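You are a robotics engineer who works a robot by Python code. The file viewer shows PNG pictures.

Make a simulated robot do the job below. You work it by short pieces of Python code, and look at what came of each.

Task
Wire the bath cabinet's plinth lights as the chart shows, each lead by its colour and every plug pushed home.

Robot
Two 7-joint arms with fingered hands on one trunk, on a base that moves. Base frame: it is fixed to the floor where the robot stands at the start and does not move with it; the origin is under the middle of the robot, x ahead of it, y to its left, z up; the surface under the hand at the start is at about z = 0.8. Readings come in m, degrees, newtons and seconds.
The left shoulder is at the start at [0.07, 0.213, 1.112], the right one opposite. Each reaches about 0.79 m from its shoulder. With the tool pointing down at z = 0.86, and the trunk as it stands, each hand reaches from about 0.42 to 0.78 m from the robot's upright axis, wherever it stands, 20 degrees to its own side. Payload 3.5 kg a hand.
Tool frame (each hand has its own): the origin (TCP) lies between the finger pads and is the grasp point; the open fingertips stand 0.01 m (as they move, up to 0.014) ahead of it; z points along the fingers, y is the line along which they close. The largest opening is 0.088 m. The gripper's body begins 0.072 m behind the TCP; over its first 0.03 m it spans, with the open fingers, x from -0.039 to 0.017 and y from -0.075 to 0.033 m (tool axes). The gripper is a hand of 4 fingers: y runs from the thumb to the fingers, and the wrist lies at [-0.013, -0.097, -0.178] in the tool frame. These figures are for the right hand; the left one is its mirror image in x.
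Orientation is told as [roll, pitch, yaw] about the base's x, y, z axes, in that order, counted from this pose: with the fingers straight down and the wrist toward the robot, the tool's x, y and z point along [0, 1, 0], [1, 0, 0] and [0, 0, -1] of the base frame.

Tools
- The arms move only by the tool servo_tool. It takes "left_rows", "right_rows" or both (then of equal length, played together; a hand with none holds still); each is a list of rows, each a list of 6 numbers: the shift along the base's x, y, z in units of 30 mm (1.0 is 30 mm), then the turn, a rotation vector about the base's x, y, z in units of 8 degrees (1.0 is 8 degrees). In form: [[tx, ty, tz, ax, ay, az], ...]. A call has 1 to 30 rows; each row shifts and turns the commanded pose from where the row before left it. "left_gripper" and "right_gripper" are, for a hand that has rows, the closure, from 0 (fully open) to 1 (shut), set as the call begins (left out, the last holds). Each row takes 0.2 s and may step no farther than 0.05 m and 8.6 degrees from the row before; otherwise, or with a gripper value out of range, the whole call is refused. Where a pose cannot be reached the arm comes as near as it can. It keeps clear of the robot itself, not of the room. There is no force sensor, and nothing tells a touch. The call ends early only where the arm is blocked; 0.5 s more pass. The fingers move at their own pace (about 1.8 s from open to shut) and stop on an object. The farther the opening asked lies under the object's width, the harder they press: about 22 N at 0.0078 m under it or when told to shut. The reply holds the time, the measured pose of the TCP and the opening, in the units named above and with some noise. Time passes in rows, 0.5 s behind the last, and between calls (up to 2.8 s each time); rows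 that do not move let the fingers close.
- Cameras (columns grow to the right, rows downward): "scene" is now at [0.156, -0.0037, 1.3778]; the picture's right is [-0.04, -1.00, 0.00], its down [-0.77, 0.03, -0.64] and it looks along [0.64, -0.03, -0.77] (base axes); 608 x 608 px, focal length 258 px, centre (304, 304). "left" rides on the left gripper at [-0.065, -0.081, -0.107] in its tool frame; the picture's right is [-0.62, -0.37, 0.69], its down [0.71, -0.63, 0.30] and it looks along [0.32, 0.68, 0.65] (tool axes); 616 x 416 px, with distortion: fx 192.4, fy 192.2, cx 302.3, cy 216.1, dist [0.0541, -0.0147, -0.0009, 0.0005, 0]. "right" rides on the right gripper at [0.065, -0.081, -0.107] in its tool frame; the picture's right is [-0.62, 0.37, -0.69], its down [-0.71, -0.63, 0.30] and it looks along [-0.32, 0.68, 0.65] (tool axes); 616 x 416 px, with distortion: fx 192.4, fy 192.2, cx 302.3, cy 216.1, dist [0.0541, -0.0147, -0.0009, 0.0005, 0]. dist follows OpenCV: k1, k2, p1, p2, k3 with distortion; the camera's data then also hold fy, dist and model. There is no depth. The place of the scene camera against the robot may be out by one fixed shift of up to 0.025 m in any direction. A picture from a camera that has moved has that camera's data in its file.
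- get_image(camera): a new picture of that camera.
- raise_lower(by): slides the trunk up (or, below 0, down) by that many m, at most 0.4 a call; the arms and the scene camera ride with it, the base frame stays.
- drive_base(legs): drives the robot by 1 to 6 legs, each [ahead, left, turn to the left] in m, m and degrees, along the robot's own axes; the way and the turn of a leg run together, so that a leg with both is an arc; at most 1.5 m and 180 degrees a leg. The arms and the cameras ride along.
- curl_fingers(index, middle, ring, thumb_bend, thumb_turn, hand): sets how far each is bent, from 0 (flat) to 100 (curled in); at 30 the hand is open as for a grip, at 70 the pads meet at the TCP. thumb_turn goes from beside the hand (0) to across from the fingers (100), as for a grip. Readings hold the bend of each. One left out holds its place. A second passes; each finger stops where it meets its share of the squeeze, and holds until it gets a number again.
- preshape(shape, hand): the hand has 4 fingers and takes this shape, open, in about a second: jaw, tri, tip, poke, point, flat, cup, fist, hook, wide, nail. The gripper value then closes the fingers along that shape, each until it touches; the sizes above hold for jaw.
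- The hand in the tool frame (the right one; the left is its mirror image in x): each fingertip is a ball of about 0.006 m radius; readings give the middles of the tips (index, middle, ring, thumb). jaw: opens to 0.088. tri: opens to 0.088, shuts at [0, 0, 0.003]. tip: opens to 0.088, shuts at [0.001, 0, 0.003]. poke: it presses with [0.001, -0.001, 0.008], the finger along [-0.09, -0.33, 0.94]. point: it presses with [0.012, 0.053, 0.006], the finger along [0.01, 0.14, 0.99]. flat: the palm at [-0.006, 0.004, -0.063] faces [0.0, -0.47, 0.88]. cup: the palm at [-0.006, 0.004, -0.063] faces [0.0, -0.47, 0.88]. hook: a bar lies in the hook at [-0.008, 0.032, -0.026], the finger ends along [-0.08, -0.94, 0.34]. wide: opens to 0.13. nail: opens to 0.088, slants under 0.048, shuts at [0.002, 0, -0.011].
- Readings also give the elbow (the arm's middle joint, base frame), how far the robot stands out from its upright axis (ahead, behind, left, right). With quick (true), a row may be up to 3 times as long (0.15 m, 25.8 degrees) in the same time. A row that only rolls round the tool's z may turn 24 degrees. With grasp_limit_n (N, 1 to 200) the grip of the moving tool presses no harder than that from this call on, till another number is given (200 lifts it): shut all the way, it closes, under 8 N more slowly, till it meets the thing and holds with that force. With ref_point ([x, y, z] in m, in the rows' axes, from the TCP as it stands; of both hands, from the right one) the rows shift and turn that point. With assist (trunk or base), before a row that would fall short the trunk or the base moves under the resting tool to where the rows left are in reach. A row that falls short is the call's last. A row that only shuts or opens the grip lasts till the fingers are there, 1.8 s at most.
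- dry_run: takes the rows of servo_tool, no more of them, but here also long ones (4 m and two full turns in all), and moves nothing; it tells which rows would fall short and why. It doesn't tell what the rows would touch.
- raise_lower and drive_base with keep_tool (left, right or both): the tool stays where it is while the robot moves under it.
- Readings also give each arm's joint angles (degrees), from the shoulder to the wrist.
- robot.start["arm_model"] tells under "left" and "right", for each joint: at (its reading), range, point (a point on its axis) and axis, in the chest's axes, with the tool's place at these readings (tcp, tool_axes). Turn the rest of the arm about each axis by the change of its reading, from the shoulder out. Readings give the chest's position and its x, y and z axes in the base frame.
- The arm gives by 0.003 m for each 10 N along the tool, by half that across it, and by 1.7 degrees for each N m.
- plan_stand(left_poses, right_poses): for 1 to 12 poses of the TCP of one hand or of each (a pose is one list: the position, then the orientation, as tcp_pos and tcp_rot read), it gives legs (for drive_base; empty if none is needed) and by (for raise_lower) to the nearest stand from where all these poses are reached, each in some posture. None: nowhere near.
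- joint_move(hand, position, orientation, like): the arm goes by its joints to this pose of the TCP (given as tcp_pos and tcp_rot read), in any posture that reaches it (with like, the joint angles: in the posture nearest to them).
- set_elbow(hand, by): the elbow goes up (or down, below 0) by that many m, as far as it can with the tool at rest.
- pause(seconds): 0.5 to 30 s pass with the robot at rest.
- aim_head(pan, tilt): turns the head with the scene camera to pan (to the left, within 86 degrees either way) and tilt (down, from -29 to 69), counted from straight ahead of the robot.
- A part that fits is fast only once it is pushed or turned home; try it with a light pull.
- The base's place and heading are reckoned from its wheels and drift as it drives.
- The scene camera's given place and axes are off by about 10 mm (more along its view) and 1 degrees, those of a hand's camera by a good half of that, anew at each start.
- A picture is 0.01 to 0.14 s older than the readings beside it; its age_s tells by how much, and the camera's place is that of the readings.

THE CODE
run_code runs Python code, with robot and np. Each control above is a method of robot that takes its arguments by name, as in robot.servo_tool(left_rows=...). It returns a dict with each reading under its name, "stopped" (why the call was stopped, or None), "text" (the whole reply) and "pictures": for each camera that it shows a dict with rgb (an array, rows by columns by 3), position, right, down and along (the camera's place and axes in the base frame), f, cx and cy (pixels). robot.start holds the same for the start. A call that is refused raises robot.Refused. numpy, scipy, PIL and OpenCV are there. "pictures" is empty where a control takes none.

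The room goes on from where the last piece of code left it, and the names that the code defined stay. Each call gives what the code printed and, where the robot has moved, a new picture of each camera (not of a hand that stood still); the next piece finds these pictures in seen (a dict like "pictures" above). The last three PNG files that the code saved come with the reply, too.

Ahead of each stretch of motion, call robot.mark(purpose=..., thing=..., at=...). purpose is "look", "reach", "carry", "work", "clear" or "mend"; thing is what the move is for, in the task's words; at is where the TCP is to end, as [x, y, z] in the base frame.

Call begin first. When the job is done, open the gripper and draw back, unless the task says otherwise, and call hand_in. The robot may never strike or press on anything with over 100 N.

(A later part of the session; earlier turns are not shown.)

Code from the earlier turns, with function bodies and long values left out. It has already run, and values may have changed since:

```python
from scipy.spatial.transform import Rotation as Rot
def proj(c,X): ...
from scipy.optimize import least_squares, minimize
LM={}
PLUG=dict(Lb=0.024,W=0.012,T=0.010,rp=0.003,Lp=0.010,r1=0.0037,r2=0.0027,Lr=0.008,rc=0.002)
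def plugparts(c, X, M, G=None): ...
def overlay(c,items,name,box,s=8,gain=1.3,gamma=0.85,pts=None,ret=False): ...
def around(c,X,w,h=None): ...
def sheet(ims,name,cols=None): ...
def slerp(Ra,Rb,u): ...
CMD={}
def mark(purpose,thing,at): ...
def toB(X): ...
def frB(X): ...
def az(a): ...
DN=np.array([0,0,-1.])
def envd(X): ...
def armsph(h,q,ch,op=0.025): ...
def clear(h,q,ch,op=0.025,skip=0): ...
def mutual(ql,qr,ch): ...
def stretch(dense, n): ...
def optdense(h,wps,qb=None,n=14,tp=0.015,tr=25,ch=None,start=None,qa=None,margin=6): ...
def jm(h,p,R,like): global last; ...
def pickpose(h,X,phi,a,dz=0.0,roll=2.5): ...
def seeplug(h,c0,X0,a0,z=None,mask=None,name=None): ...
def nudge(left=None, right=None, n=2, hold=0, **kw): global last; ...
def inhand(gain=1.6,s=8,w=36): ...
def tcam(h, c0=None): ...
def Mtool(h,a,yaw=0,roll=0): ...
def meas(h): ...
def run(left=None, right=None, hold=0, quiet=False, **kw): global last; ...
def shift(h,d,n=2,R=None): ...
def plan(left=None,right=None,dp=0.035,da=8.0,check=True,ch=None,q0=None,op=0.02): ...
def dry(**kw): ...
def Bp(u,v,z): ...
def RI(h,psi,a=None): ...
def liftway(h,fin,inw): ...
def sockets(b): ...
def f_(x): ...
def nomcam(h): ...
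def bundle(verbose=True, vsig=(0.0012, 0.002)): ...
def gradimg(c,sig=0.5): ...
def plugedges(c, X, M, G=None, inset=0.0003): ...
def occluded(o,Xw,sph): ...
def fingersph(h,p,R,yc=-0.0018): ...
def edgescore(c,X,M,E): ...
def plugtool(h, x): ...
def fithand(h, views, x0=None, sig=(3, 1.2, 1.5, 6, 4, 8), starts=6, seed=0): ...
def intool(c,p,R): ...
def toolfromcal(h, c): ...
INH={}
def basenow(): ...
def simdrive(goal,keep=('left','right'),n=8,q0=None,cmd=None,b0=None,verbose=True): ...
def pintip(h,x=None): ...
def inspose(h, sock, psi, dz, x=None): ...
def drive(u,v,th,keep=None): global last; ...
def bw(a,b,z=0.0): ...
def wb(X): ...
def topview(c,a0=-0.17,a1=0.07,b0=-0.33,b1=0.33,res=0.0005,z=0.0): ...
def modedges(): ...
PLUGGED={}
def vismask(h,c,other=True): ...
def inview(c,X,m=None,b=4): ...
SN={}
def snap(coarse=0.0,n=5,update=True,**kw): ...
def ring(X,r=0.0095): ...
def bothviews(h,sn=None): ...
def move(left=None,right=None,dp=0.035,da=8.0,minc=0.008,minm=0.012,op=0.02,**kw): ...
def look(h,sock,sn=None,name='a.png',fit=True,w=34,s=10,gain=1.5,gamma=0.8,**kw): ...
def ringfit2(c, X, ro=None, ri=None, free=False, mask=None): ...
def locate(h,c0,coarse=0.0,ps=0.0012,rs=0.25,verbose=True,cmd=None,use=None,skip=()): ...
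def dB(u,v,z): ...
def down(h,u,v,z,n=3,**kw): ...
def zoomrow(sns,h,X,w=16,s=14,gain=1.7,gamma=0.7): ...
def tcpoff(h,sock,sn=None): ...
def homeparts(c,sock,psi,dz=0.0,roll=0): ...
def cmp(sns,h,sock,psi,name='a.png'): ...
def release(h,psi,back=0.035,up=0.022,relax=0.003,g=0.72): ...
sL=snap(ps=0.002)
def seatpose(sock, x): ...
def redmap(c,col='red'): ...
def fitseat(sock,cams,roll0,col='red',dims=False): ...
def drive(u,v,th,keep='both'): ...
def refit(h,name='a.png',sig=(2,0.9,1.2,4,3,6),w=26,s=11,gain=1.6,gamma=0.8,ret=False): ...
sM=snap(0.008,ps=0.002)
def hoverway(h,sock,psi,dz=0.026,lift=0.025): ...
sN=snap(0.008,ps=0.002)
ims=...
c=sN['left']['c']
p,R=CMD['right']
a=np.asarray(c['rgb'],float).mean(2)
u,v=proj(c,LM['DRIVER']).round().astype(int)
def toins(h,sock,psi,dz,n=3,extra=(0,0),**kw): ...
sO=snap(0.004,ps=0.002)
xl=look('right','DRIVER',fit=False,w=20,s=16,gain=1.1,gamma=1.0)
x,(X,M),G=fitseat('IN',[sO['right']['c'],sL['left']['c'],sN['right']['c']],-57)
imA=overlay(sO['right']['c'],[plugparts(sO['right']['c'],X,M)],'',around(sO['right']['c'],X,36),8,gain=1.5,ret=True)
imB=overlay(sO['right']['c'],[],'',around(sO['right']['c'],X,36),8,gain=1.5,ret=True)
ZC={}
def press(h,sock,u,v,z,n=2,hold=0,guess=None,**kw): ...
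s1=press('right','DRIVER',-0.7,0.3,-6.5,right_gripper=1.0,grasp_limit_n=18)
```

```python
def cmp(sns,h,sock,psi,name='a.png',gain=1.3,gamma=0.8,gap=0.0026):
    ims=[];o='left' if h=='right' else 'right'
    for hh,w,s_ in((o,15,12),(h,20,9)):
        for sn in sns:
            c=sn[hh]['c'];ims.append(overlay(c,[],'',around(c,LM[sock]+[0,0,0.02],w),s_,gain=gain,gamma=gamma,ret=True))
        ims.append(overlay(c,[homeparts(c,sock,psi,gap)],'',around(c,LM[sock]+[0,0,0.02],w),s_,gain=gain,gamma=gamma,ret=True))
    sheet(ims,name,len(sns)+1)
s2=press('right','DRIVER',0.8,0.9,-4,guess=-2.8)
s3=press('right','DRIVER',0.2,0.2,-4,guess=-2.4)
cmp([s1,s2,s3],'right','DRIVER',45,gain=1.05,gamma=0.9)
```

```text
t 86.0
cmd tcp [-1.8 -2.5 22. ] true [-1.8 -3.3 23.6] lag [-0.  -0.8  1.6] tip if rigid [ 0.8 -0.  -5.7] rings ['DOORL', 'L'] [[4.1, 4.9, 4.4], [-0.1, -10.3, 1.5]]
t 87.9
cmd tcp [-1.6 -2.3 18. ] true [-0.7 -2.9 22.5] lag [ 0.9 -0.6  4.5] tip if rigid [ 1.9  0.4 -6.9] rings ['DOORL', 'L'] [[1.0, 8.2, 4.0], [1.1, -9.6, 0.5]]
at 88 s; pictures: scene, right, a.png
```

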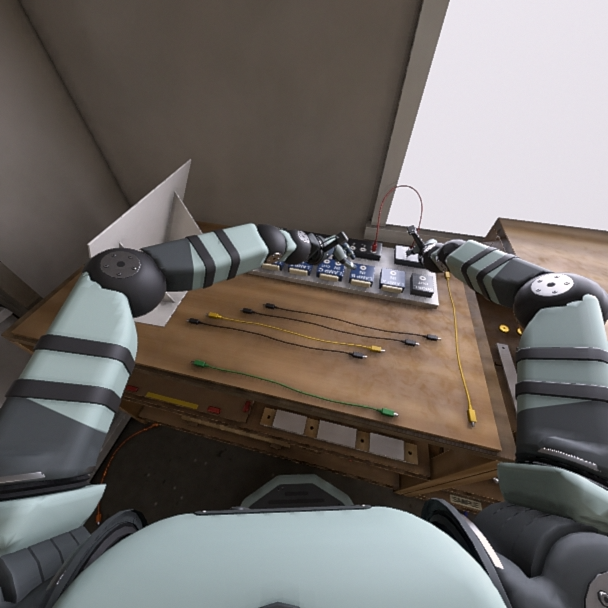

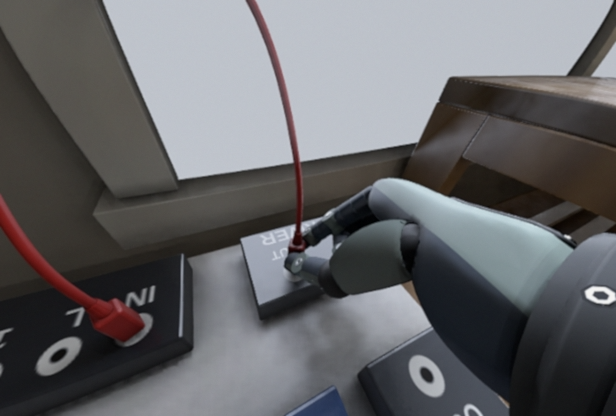

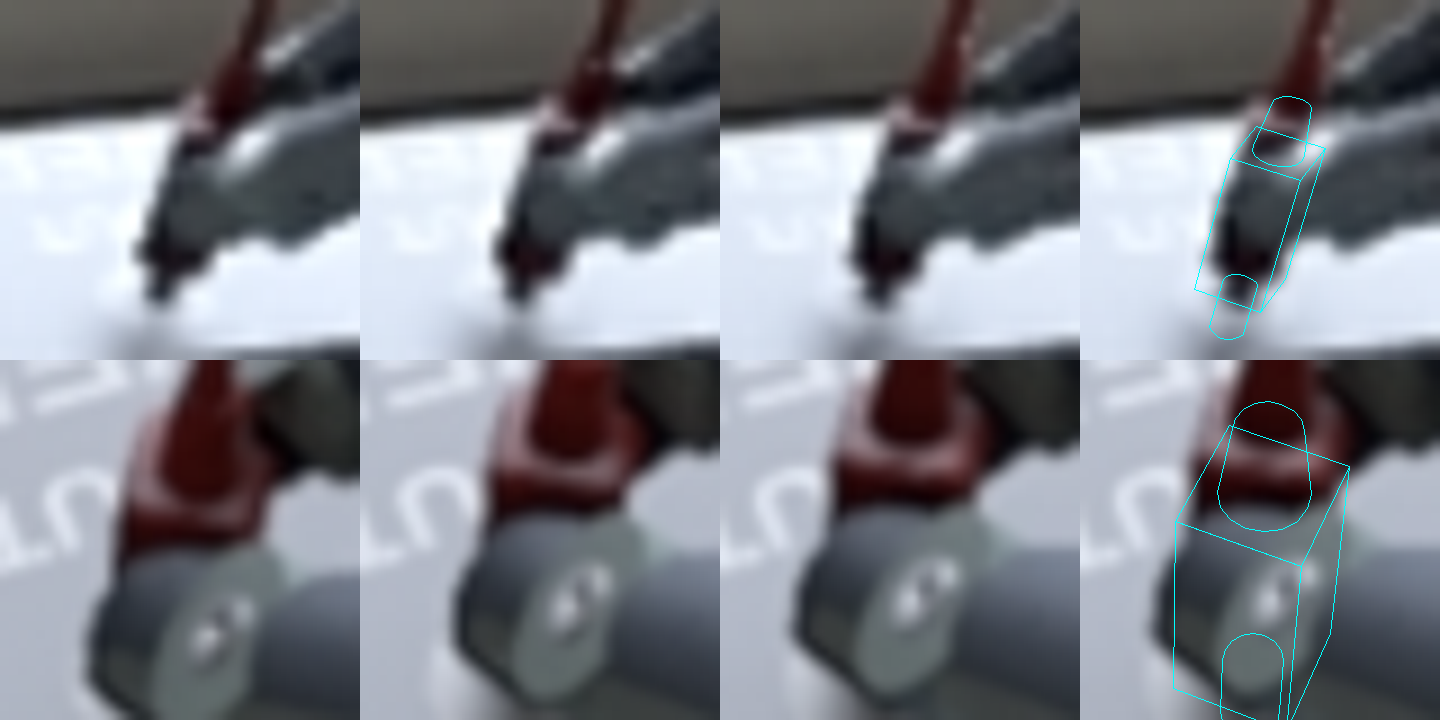

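```python
s4=press('right','DRIVER',-3.0,1.6,0,n=3,guess=-0.5,right_gripper=1.0,grasp_limit_n=22)
cmp([s3,s4],'right','DRIVER',45,gain=1.05,gamma=0.9)
```

```text
t 88.6
cmd tcp [-4.6 -0.7 18. ] true [-2.9 -2.8 21.6] lag [ 1.7 -2.1  3.6] tip if rigid [-0.3  0.5 -7.7] rings ['DOORL', 'L'] [[1.0, 8.2, 4.0], [1.1, -9.6, 0.5]]
at 89 s; pictures: scene, a.png
```

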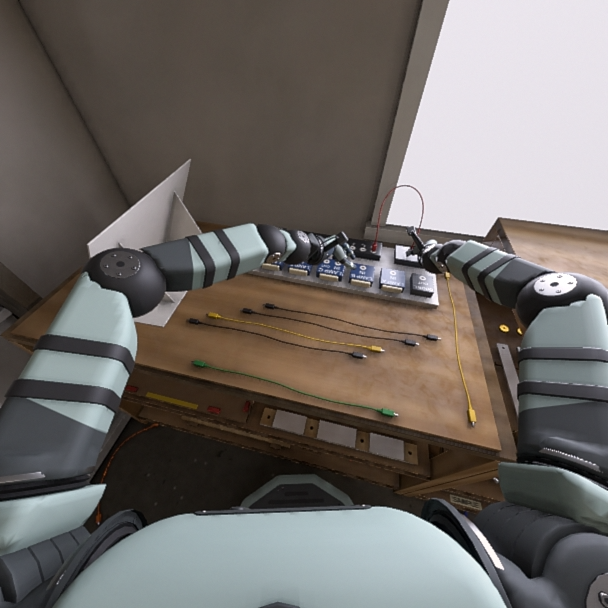

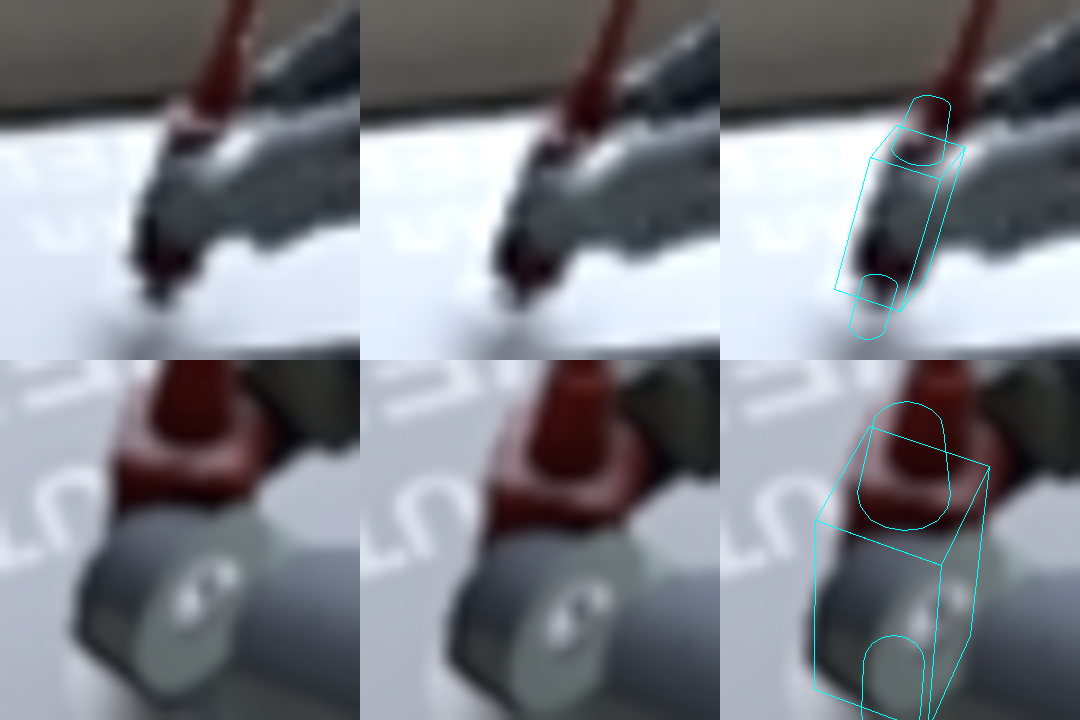

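```python
def inpose(sock,x):
    # x: gap mm, lean of the top toward +u, +v (deg), roll azimuth, du, dv of the axis at the mouth
    M0=np.array([DN,az(x[3]-6.4),np.cross(DN,az(x[3]-6.4))]).T
    M=Rot.from_rotvec(frB(np.radians([-x[2],x[1],0]))).as_matrix()@M0
    return LM[sock]+dB(x[4],x[5],0)-M[:,0]*(PLUG['Lb']/2+x[0]/1000),M
def fitin(h,sock,psi,sn=None,x0=None,sig=(2,4,4,10,0.3,0.3),starts=8,held=True,ret=False,gain=1.2,gamma=0.8,name='a.png',cams=None):
    sn=sn or SN;o='left' if h=='right' else 'right';cams=cams or [sn[k]['c'] for k in(h,o) if inview(sn[k]['c'],LM[sock]+[0,0,0.015],b=12)[0][0]]
    x0=np.array([4,0,0,psi,0,0.]) if x0 is None else np.array(x0,float);sig=np.array(sig,float);rs=np.random.default_rng(0);res=[]
    sph=fingersph(h,sn[h]['p'],sn[h]['R']) if held else []
    for k in range(starts):
        x=x0+(rs.normal(size=6)*sig*0.8 if k else 0)
        for it in range(2):
            X,M=inpose(sock,x);Es=[]
            for c in cams:
                pts,tan,wt=plugedges(c,X,M);Pw=X+pts@M.T;m=~occluded(c['position'],Pw,sph)&(Pw[:,2]>LM[sock][2]+0.0005);Es.append((pts[m],tan[m],wt[m]*np.clip(0.2/np.linalg.norm(X-c['position']),0.4,1.2)))
            tot=sum(E[2].sum() for E in Es)
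            f=lambda z:-sum(edgescore(c,*inpose(sock,x0+z*sig),E) for c,E in zip(cams,Es))/tot*100+z@z
            s=minimize(f,(x-x0)/sig,method='L-BFGS-B',options=dict(eps=0.03,maxiter=25));x=x0+s.x*sig
        res.append((s.fun,x))
    res.sort(key=lambda r:r[0]);x=res[0][1];X,M=inpose(sock,x)
    print('gap %.1f lean u %.1f v %.1f roll %.0f'%tuple(x[:4]),x[4:].round(1),[round(r[0]) for r in res[:4]],[r[1][:3].round(1).tolist() for r in res[1:3]])
    ims=[overlay(c,[plugparts(c,X,M)],'',around(c,X-M[:,0]*0.004,w),s_,gain=gain,gamma=gamma,ret=True) for c,w,s_ in zip(cams,(24,18,18),(10,13,13))]
    if ret: return x,ims
    sheet(ims,name);return x
ims=[]
for s_ in(s1,s3,s4):
    x,im=fitin('right','DRIVER',45,s_,x0=[6,0,0,45,0,0],ret=True);ims.append(im)
sheet([i[0] for i in ims]+[i[1] for i in ims],'a.png',3)
```

```text
gap 6.0 lean u -1.6 v -2.2 roll 45 [-0.1 -0. ] [-306, -306, -305, -301] [[5.9, -1.7, -2.1], [5.7, -1.8, -2.2]]
gap 7.6 lean u 4.7 v -2.8 roll 49 [ 0.1 -0. ] [-299, -293, -292, -288] [[7.3, 5.6, -3.0], [7.0, 6.0, -3.3]]
gap 5.7 lean u 1.7 v -4.4 roll 46 [ 0.  -0.1] [-289, -289, -288, -284] [[3.3, 0.5, -3.8], [5.0, -1.0, -3.1]]
at 89 s; pictures: a.png
```

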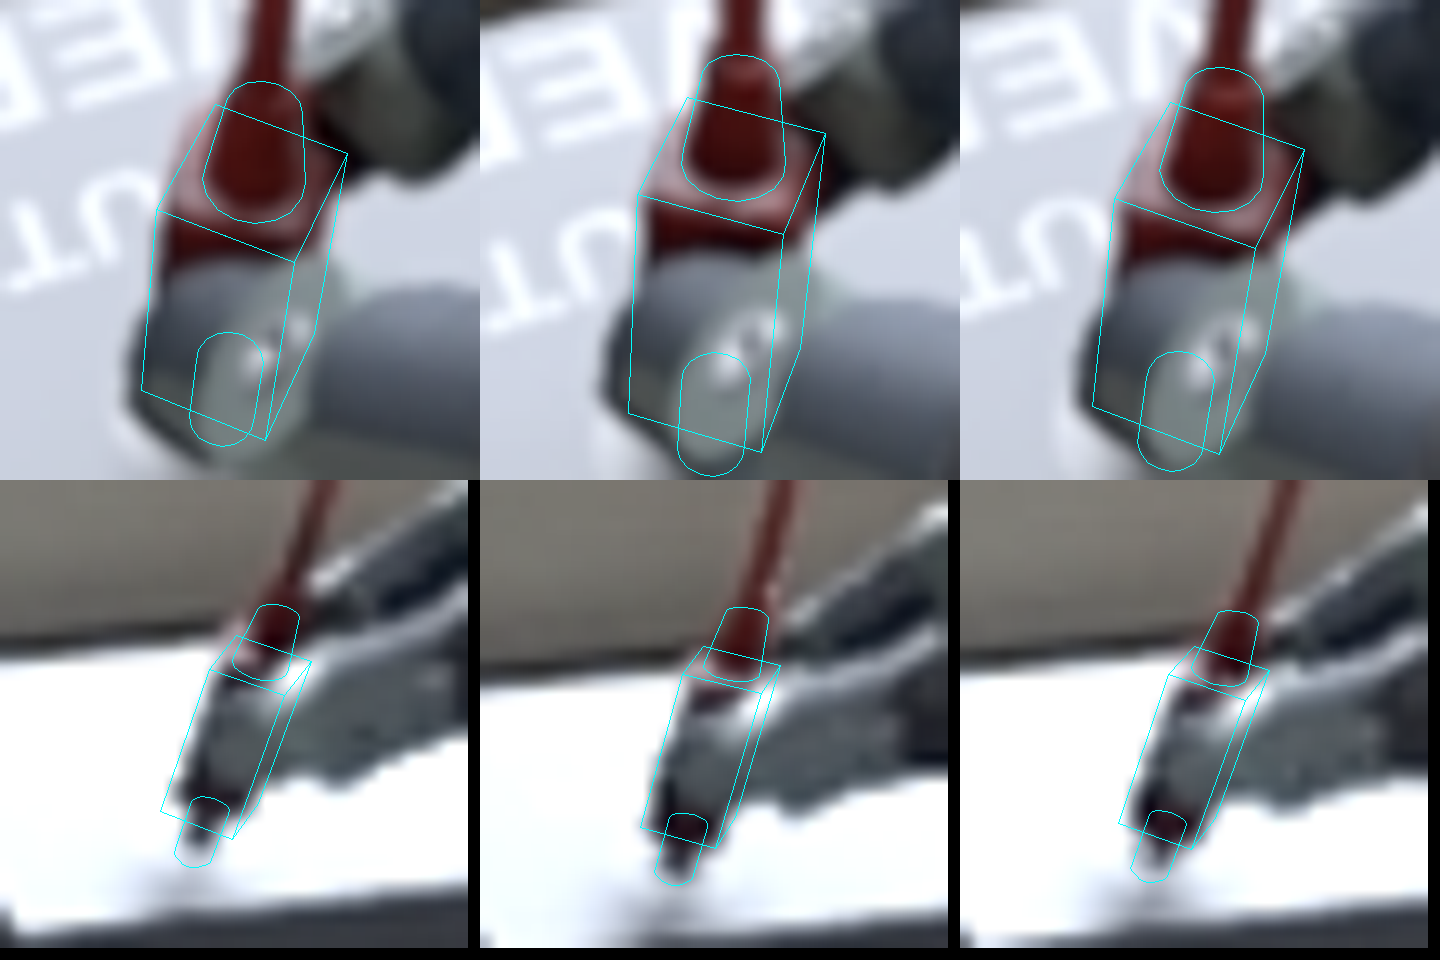

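```python
import inspect
names=['mark','grab','cc','sv','overlay','sheet','around','plan','dry','move','run','shift','down','jm','drive','Rpick','pickpose','RI','inspose','hoverway','toins','liftway','seeplug','fit1','snap','tcpoff','bothviews','fithand','refit','pintip','look','press','cmp','fitin','fitseat','release']
sn=snap(0.003,ps=0.003)
print(tcpoff('right','DRIVER'),ZC,INH)
x=fitin('right','DRIVER',45)
print({k:v for k,v in last.items() if k not in('pictures','text')})
```

```text
left loc d [ 0.  -0.1  0. ] [0.02 0.01 0.01] sd [0.66 0.61 0.76] rings A DOORL L rms 0.02
right loc d [ 0.  0. -0.] [ 0. -0. -0.] sd [0.17 0.32 0.35] rings DOORL L rms 0.0
[-2.9 -2.8 21.6] {'right': array([-4.6, -0.7, 18. ])} {'left': array([ 3.5651, -0.9609,  0.4687, 42.1481,  0.3938,  1.2866]), 'right': array([ 5.7421, -0.5659,  1.9834, 44.6326, -1.6988,  3.5503])}
gap 3.7 lean u 2.7 v -4.9 roll 41 [-0.1 -0.2] [-298, -290, -288, -286] [[4.1, 0.3, -3.8], [5.1, 2.7, -5.2]]
{'stopped': None, 'time': 88.6, 'left_tcp_pos': [0.8784, -0.1167, 0.9526], 'left_tcp_rot': [-48.2, 0.1, 3.3], 'left_width': 0.0248, 'left_shape': 'tip', 'left_bend': [58.0, 93.0, 95.0, 59.0, 100.0], 'left_fingertips': [[-0.0002, 0.019, 0.0026], [0.0075, -0.0028, -0.0401], [0.0214, -0.0057, -0.047], [-0.0003, -0.0192, 0.0031]], 'left_joint angles': [101.9, 4.2, 67.8, 66.4, 19.0, -0.6, -5.7], 'left_elbow': [0.5588, 0.203, 1.1476], 'right_tcp_pos': [1.0386, -0.3063, 0.8812], 'right_tcp_rot': [45.8, -2.2, -52.2], 'right_width': 0.0026, 'right_shape': 'tip', 'right_bend': [65.0, 100.0, 100.0, 65.0, 100.0], 'right_fingertips': [[0.001, 0.0082, 0.004], [-0.0063, -0.0027, -0.05], [-0.0206, -0.0041, -0.0555], [0.0011, -0.0096, 0.0005]], 'right_joint angles': [102.0, 33.9, 43.2, 57.7, 21.7, 16.1, 18.7], 'right_elbow': [0.6109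, -0.3641, 1.1298], "left joints allow a turn about the tool's z of": [60.0, -40.0], "right joints allow a turn about the tool's z of": [30.0, -60.0], 'trunk travel left (down, up)': [-0.66, 0.18], 'robot x, y, heading': [0.2353, -0.0582, 8.8], 'stands out': [0.772, 0.265, 0.281, 0.437], 'chest position': [0.2386, -0.0597, 1.0951], 'chest axes': [[0.9877, 0.1561, -0.0034], [-0.1561, 0.9877, 0.0012], [0.0036, -0.0006, 1.0]], 'head pan, tilt': [-2.3, 50.1]}
at 89 s; pictures: a.png
```

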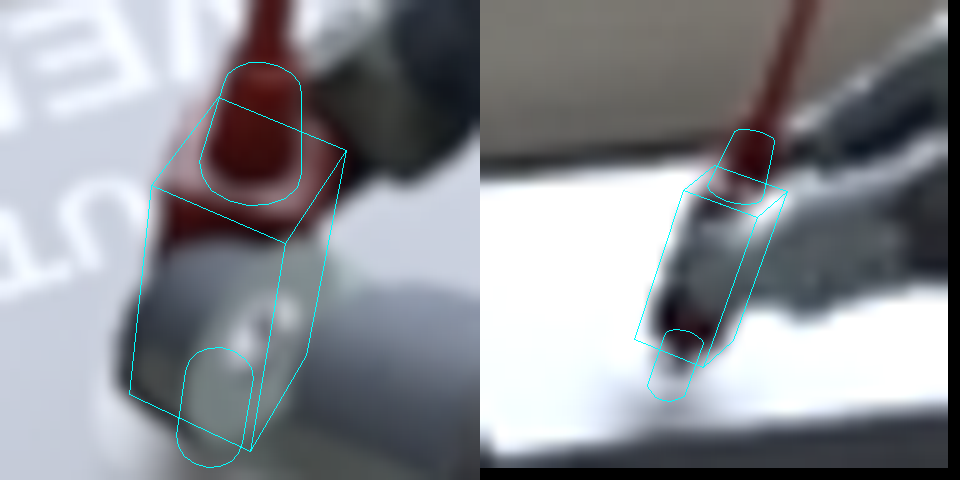

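```python
mark('work','red plug into DRIVER',LM['DRIVER']+[0,0,0.016])
S0=dict(SN)
S1=press('right','DRIVER',-0.4,2.8,1.5,n=2)
x=fitin('right','DRIVER',45,x0=[4.5,0,0,42,0,0])
cmp([S0,S1],'right','DRIVER',42,name='b.png',gain=1.05)
```

```text
t 89.2
cmd tcp [-5.   2.1 19.5] true [-3.2 -1.1 21.9] lag [ 1.8 -3.2  2.4] tip if rigid [-0.6  2.2 -7.5] rings ['DOORL', 'L'] [[1.0, 8.2, 4.0], [0.0, -9.4, 0.8]]
gap 4.2 lean u 2.4 v -1.5 roll 50 [0.  0.1] [-301, -301, -300, -296] [[3.6, 3.2, -1.8], [3.4, 1.2, -0.6]]
at 89 s; pictures: scene, a.png, b.png
```

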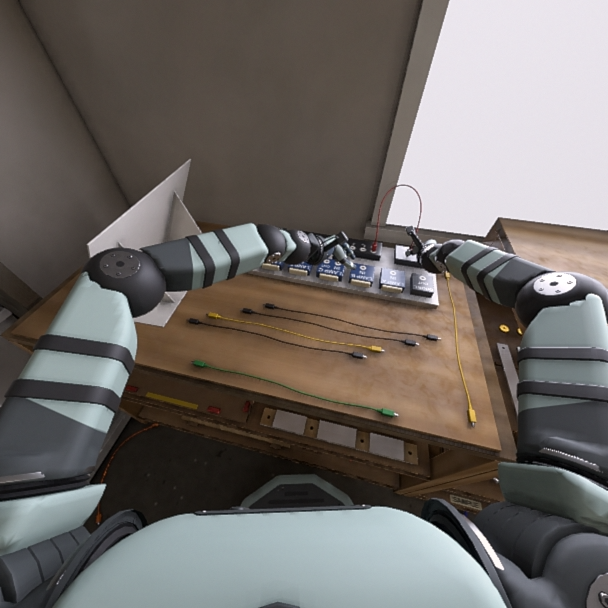

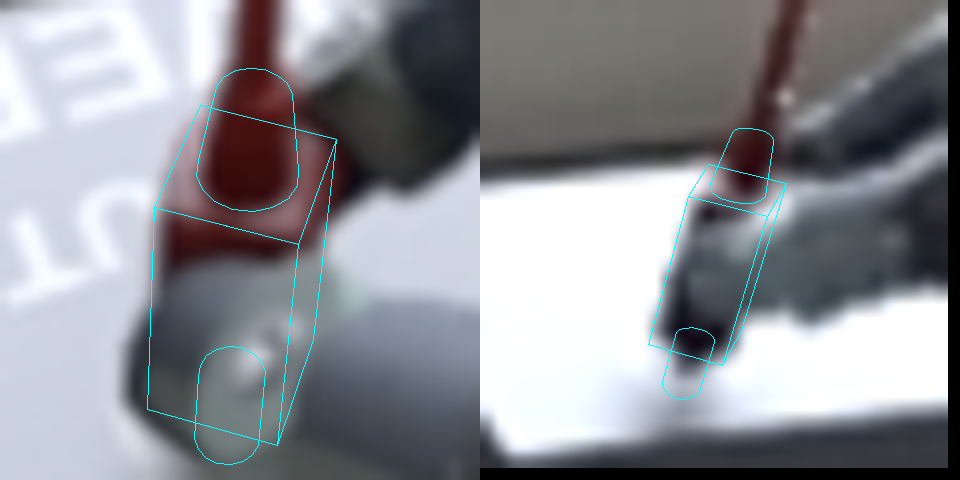

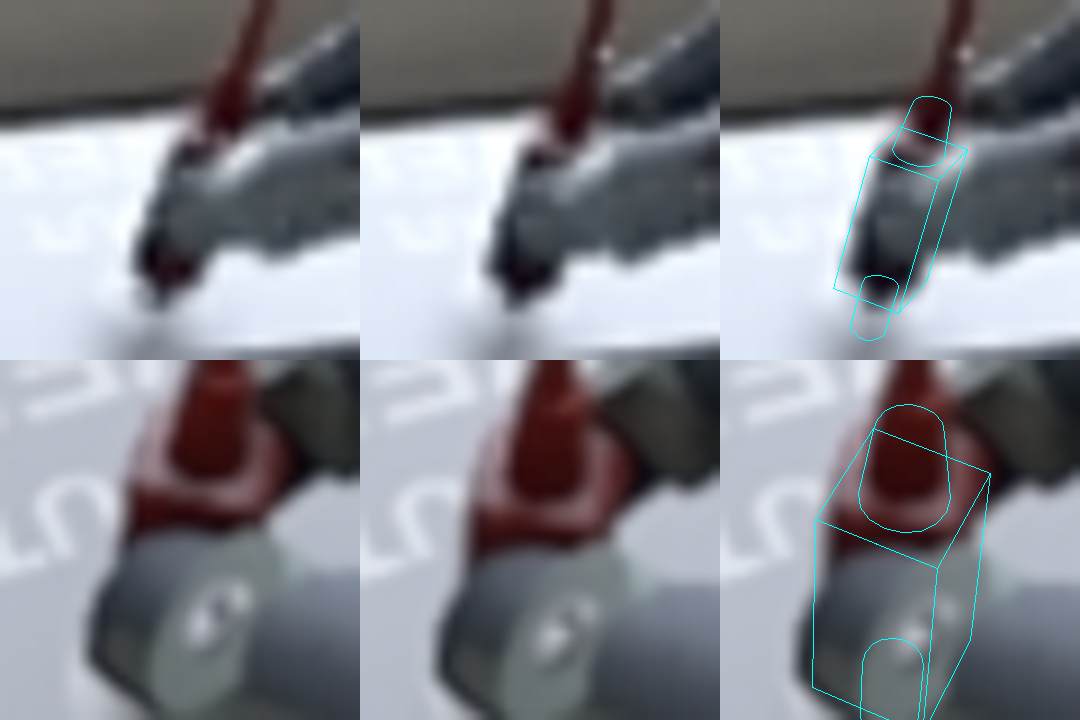

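```python
S2=press('right','DRIVER',0.0,1.4,-9.0,n=2,guess=-3.5)
x=fitin('right','DRIVER',45,x0=[3,0,0,45,0,0])
cmp([S1,S2],'right','DRIVER',45,name='b.png',gain=1.05)
```

```text
t 90.3
cmd tcp [-5.   3.5 10.5] true [-3.   0.9 17.2] lag [ 2.  -2.6  6.7] tip if rigid [ -0.4   4.2 -12.2] rings ['DOORL', 'L'] [[1.0, 8.2, 4.0], [-0.6, -9.3, 0.4]]
gap 1.0 lean u 0.5 v 3.9 roll 53 [0.1 0.2] [-295, -290, -290, -289] [[0.9, 0.6, 3.8], [0.6, 1.1, 3.6]]
at 90 s; pictures: scene, right, a.png, b.png
```

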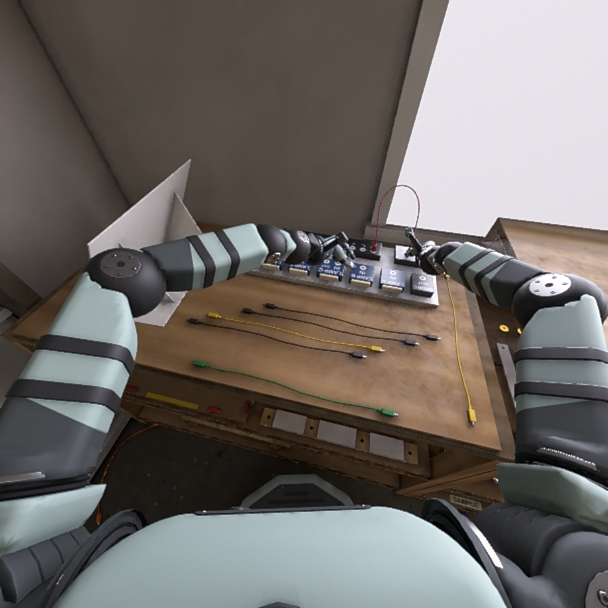

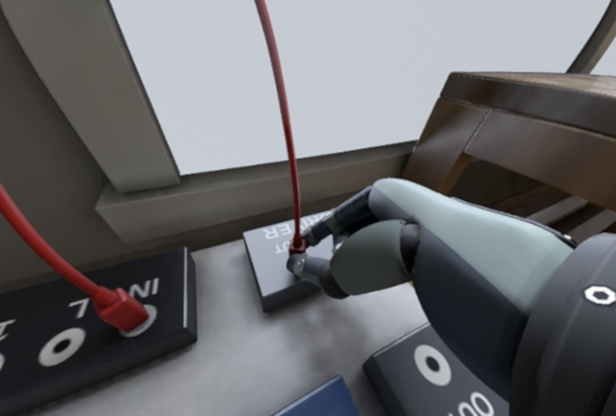

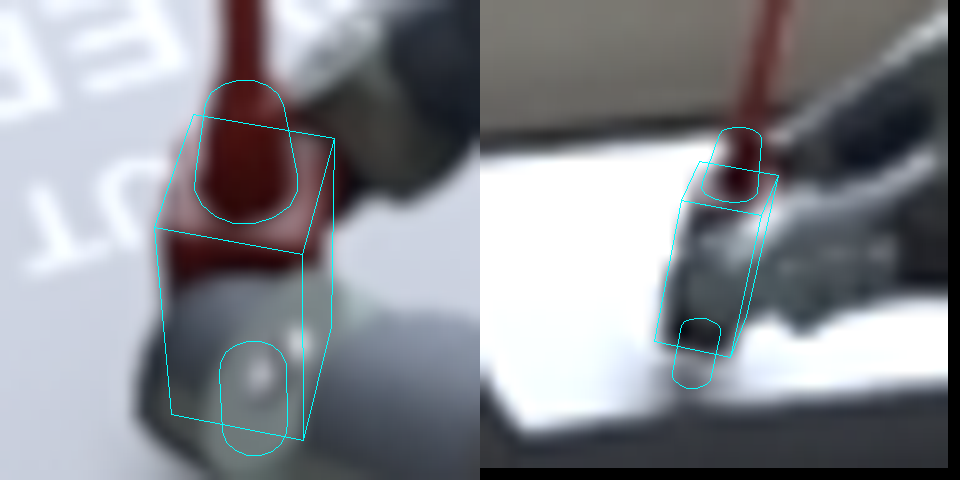

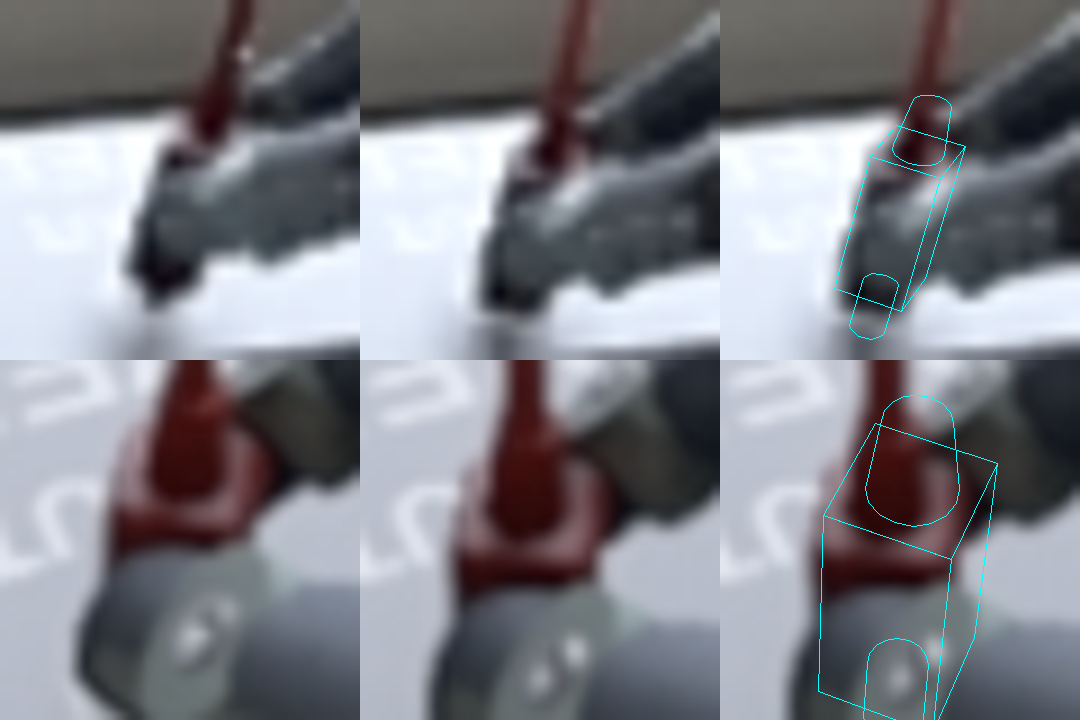

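```python
S3=press('right','DRIVER',0.2,-1.4,-3.0,n=1,guess=-0.5)
x=fitin('right','DRIVER',45,x0=[1,0,0,48,0,0])
cmp([S2,S3],'right','DRIVER',48,name='b.png',gain=1.05,gap=0.0)
c=S3['right']['c'];overlay(c,[],'c.png',around(c,LM['IN']+[0,0,0.012],45),10)
```

```text
t 90.8
cmd tcp [-4.8  2.1  7.5] true [-2.8  0.6 16.8] lag [ 2.  -1.5  9.3] tip if rigid [ -0.2   3.9 -12.5] rings ['DOORL', 'L'] [[2.6, 7.4, 4.6], [-0.6, -9.3, 0.4]]
gap 0.4 lean u 1.4 v 2.4 roll 52 [0.3 0.4] [-309, -306, -303, -303] [[0.7, 1.2, 2.9], [1.0, 0.4, 3.3]]
at 91 s; pictures: scene, a.png, b.png, c.png
```

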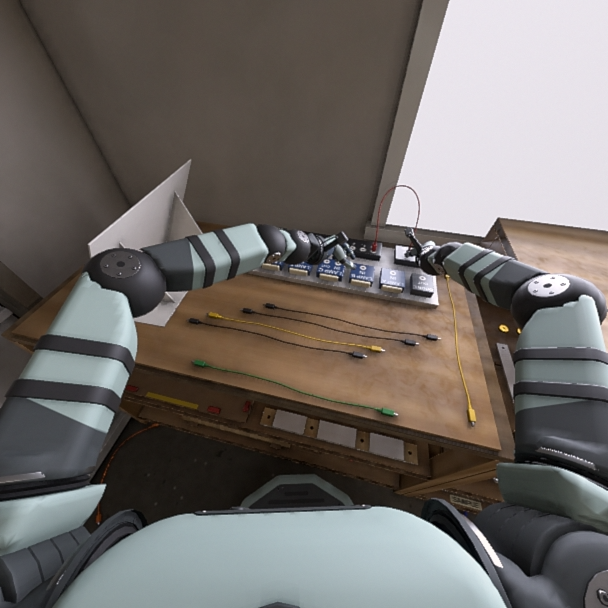

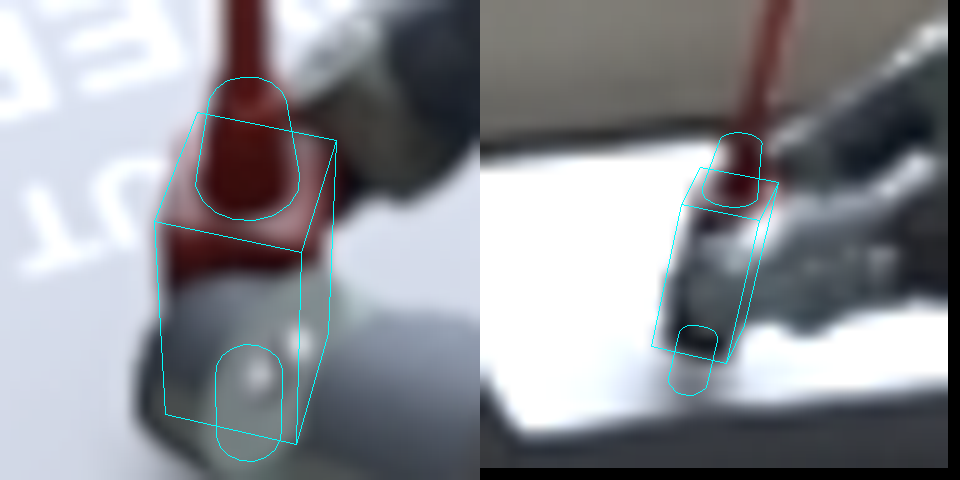

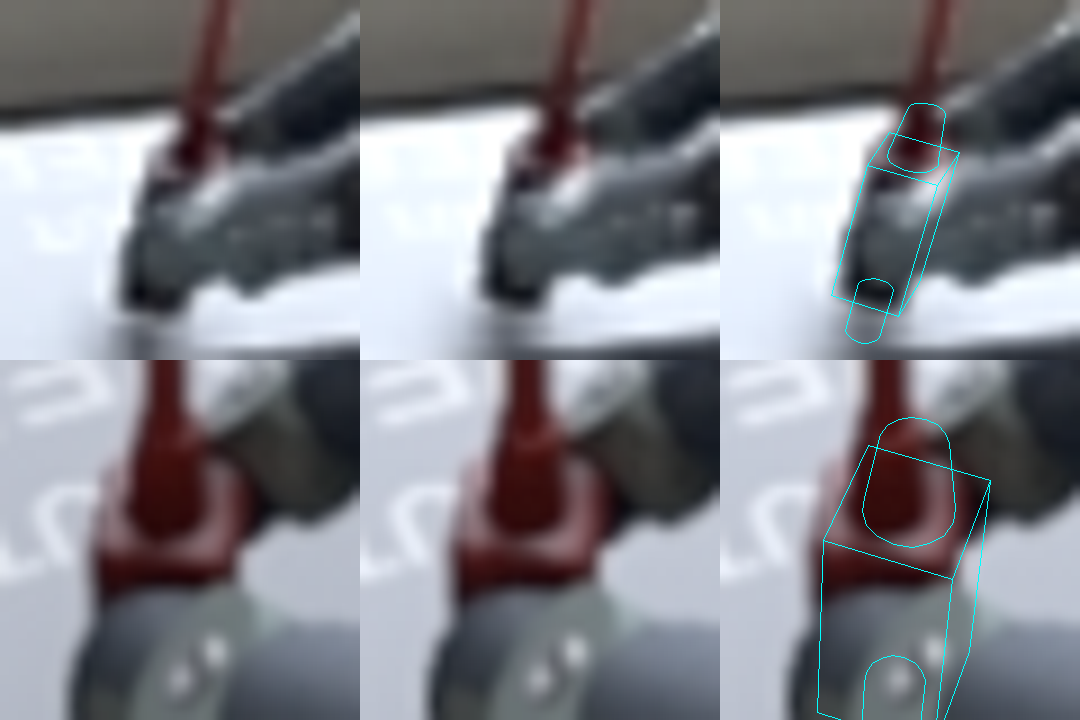

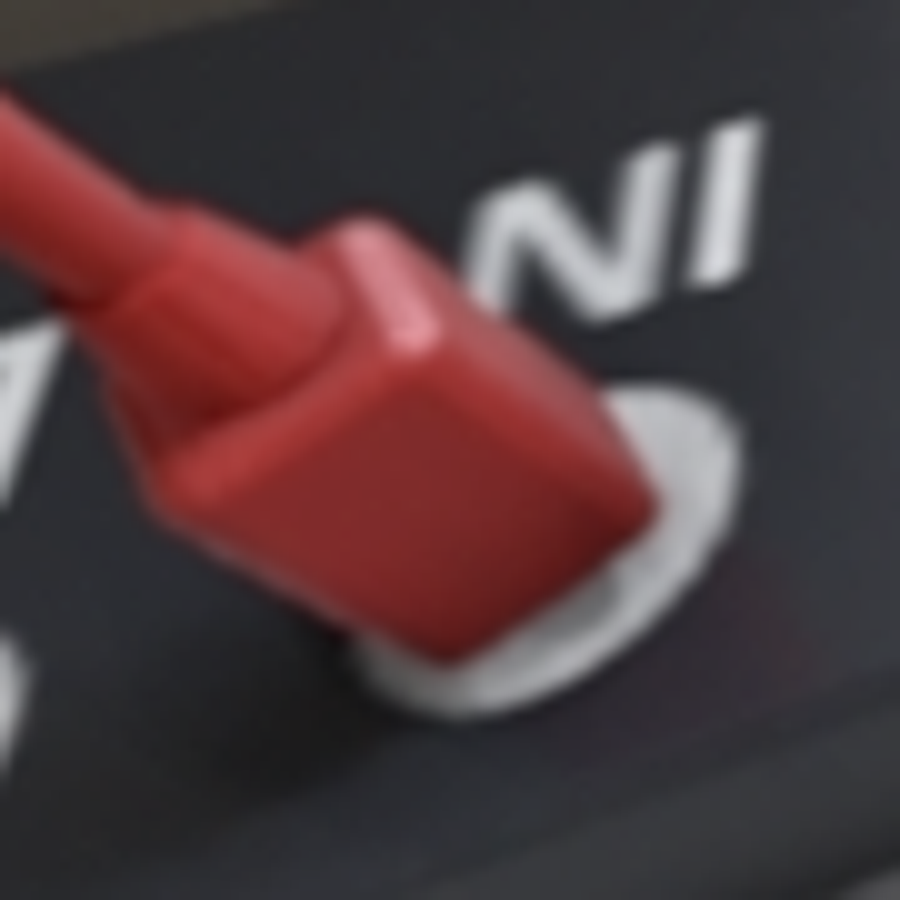

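```python
S4=press('right','DRIVER',0.6,-0.8,13.0,n=3,guess=2.0)
x=fitin('right','DRIVER',45,x0=[1,0,0,48,0,0])
cmp([S3,S4],'right','DRIVER',48,name='b.png',gain=1.05,gap=0.0)
```

```text
t 92.4
cmd tcp [-4.2  1.3 20.5] true [-3.5 -0.4 18.7] lag [ 0.7 -1.7 -1.8] tip if rigid [ -1.    2.9 -10.7] rings ['DOORL', 'L'] [[0.8, 7.0, 4.3], [-1.9, -9.0, 0.6]]
gap -0.2 lean u 1.1 v 0.5 roll 51 [ 0.  -0.2] [-297, -296, -294, -293] [[0.6, 0.3, 0.5], [0.4, 1.1, 0.2]]
at 92 s; pictures: scene, a.png, b.png
```

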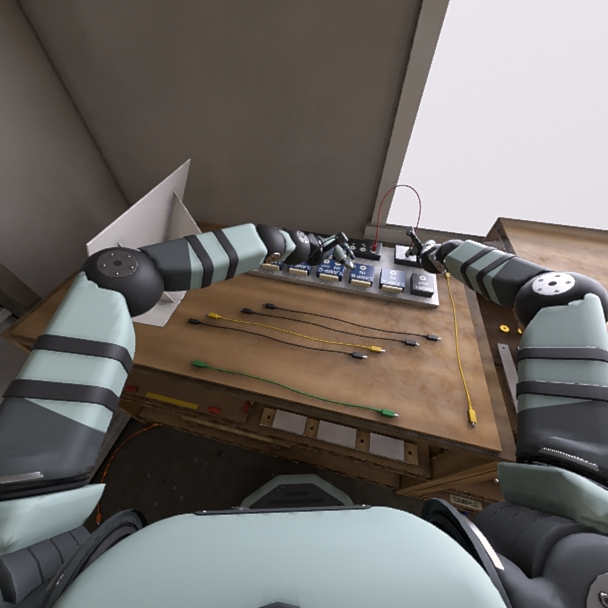

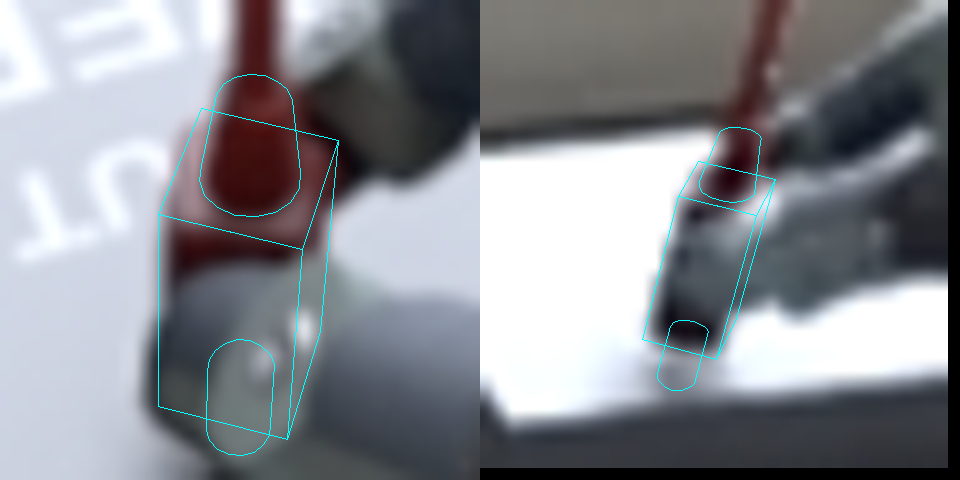

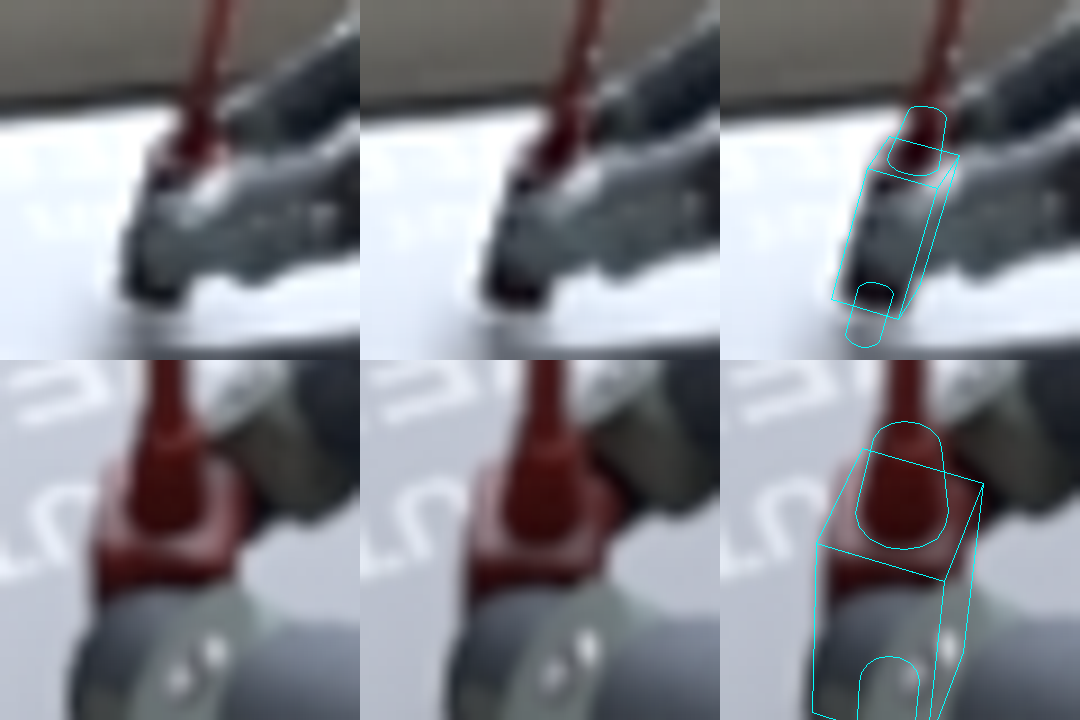

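```python
p,R=CMD['right'];mark('clear','red plug in DRIVER',p-az(45-6.4)*0.035+[0,0,0.022])
release('right',45,relax=-0.0005)
PLUGGED['DRIVER']='red'
sn=snap(0.004)
ims=[]
for s_,roll in(('DRIVER',51),('IN',-55)):
    cams=[sn[k]['c'] for k in('right','left') if inview(sn[k]['c'],LM[s_]+[0,0,0.015],b=20)[0][0]]
    for c in cams: ims.append(overlay(c,[],'',around(c,LM[s_]+[0,0,0.012],24),10,gain=1.1,ret=True))
    try:
        x,ps,G=fitseat(s_,cams,roll);print(s_,x.round(2))
    except Exception as e: print(s_,e)
sheet(ims,'a.png',2)
```

```text
left cmd [ 0.8773 -0.11    0.953 ] cam-cmd [ 2.5 -5.3  0.1] read-cmd [ 0.6 -6.4  0.2] rot [-0.2 -0.  -0.7] tips [[-0.2, 19.0, 2.6], [-0.3, -19.2, 3.1]] q [102, 5, 68, 67, 19, 0, -6]
right cmd [ 1.012  -0.3153  0.8982] cam-cmd [-2.2 -8.4  0.6] read-cmd [-3.4 -8.8  0.7] rot [-0.1 -0.2 -0.4] tips [[-0.3, 18.2, 3.5], [0.0, -18.8, 1.9]] q [109, 42, 43, 70, 24, 20, 16]
t 95.5
left loc d [0.1 0.4 0.4] [-0.02 -0.03 -0.01] sd [0.56 0.58 0.65] rings A DOORL h1 L rms 0.03
right loc d [-1.6  0.2  0.8] [ 0.07 -0.   -0.  ] sd [0.17 0.35 0.53] rings DOORL L rms 0.0
DRIVER [ 0.88 -0.14  0.31 -5.1   1.51 61.02]
IN [  0.4    0.69   2.13  -0.04   2.23 -67.93]
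at 96 s; pictures: scene, right, a.png
```

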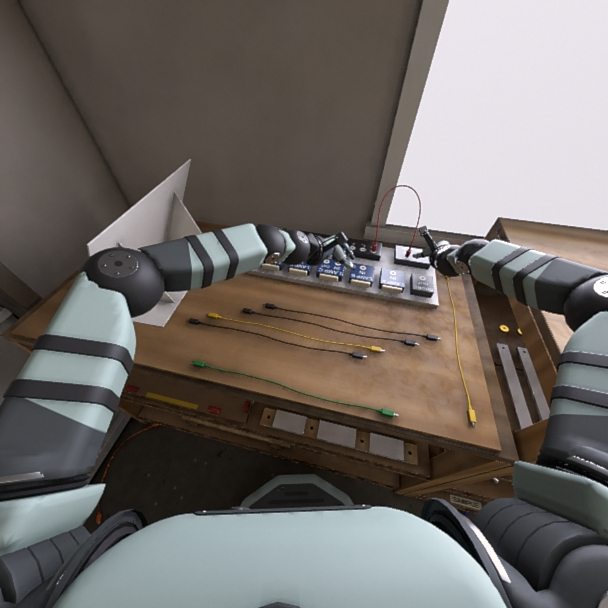

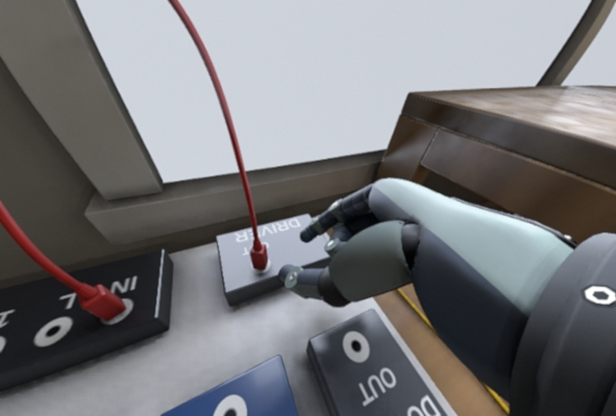

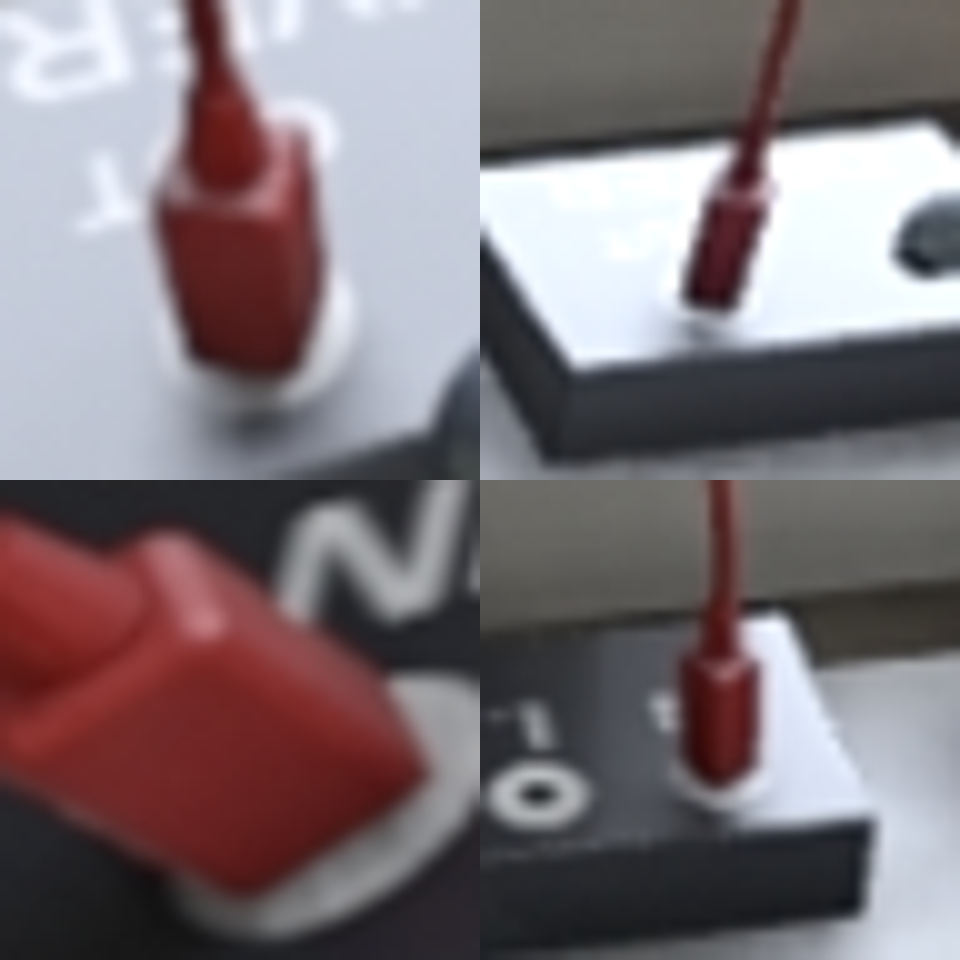

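```python
print(PLUG)
for k in SN: print(k,toB(SN[k]['c']['position']))
```

```text
{'Lb': 0.024, 'W': 0.0108, 'T': 0.0108, 'rp': 0.00275, 'Lp': 0.0095, 'r1': 0.0038, 'r2': 0.0028, 'Lr': 0.008, 'rc': 0.0019}
left [0.792  0.0031 1.0721]
right [ 0.9608 -0.1599  1.0157]
at 96 s; pictures: none, as the robot has not moved
```

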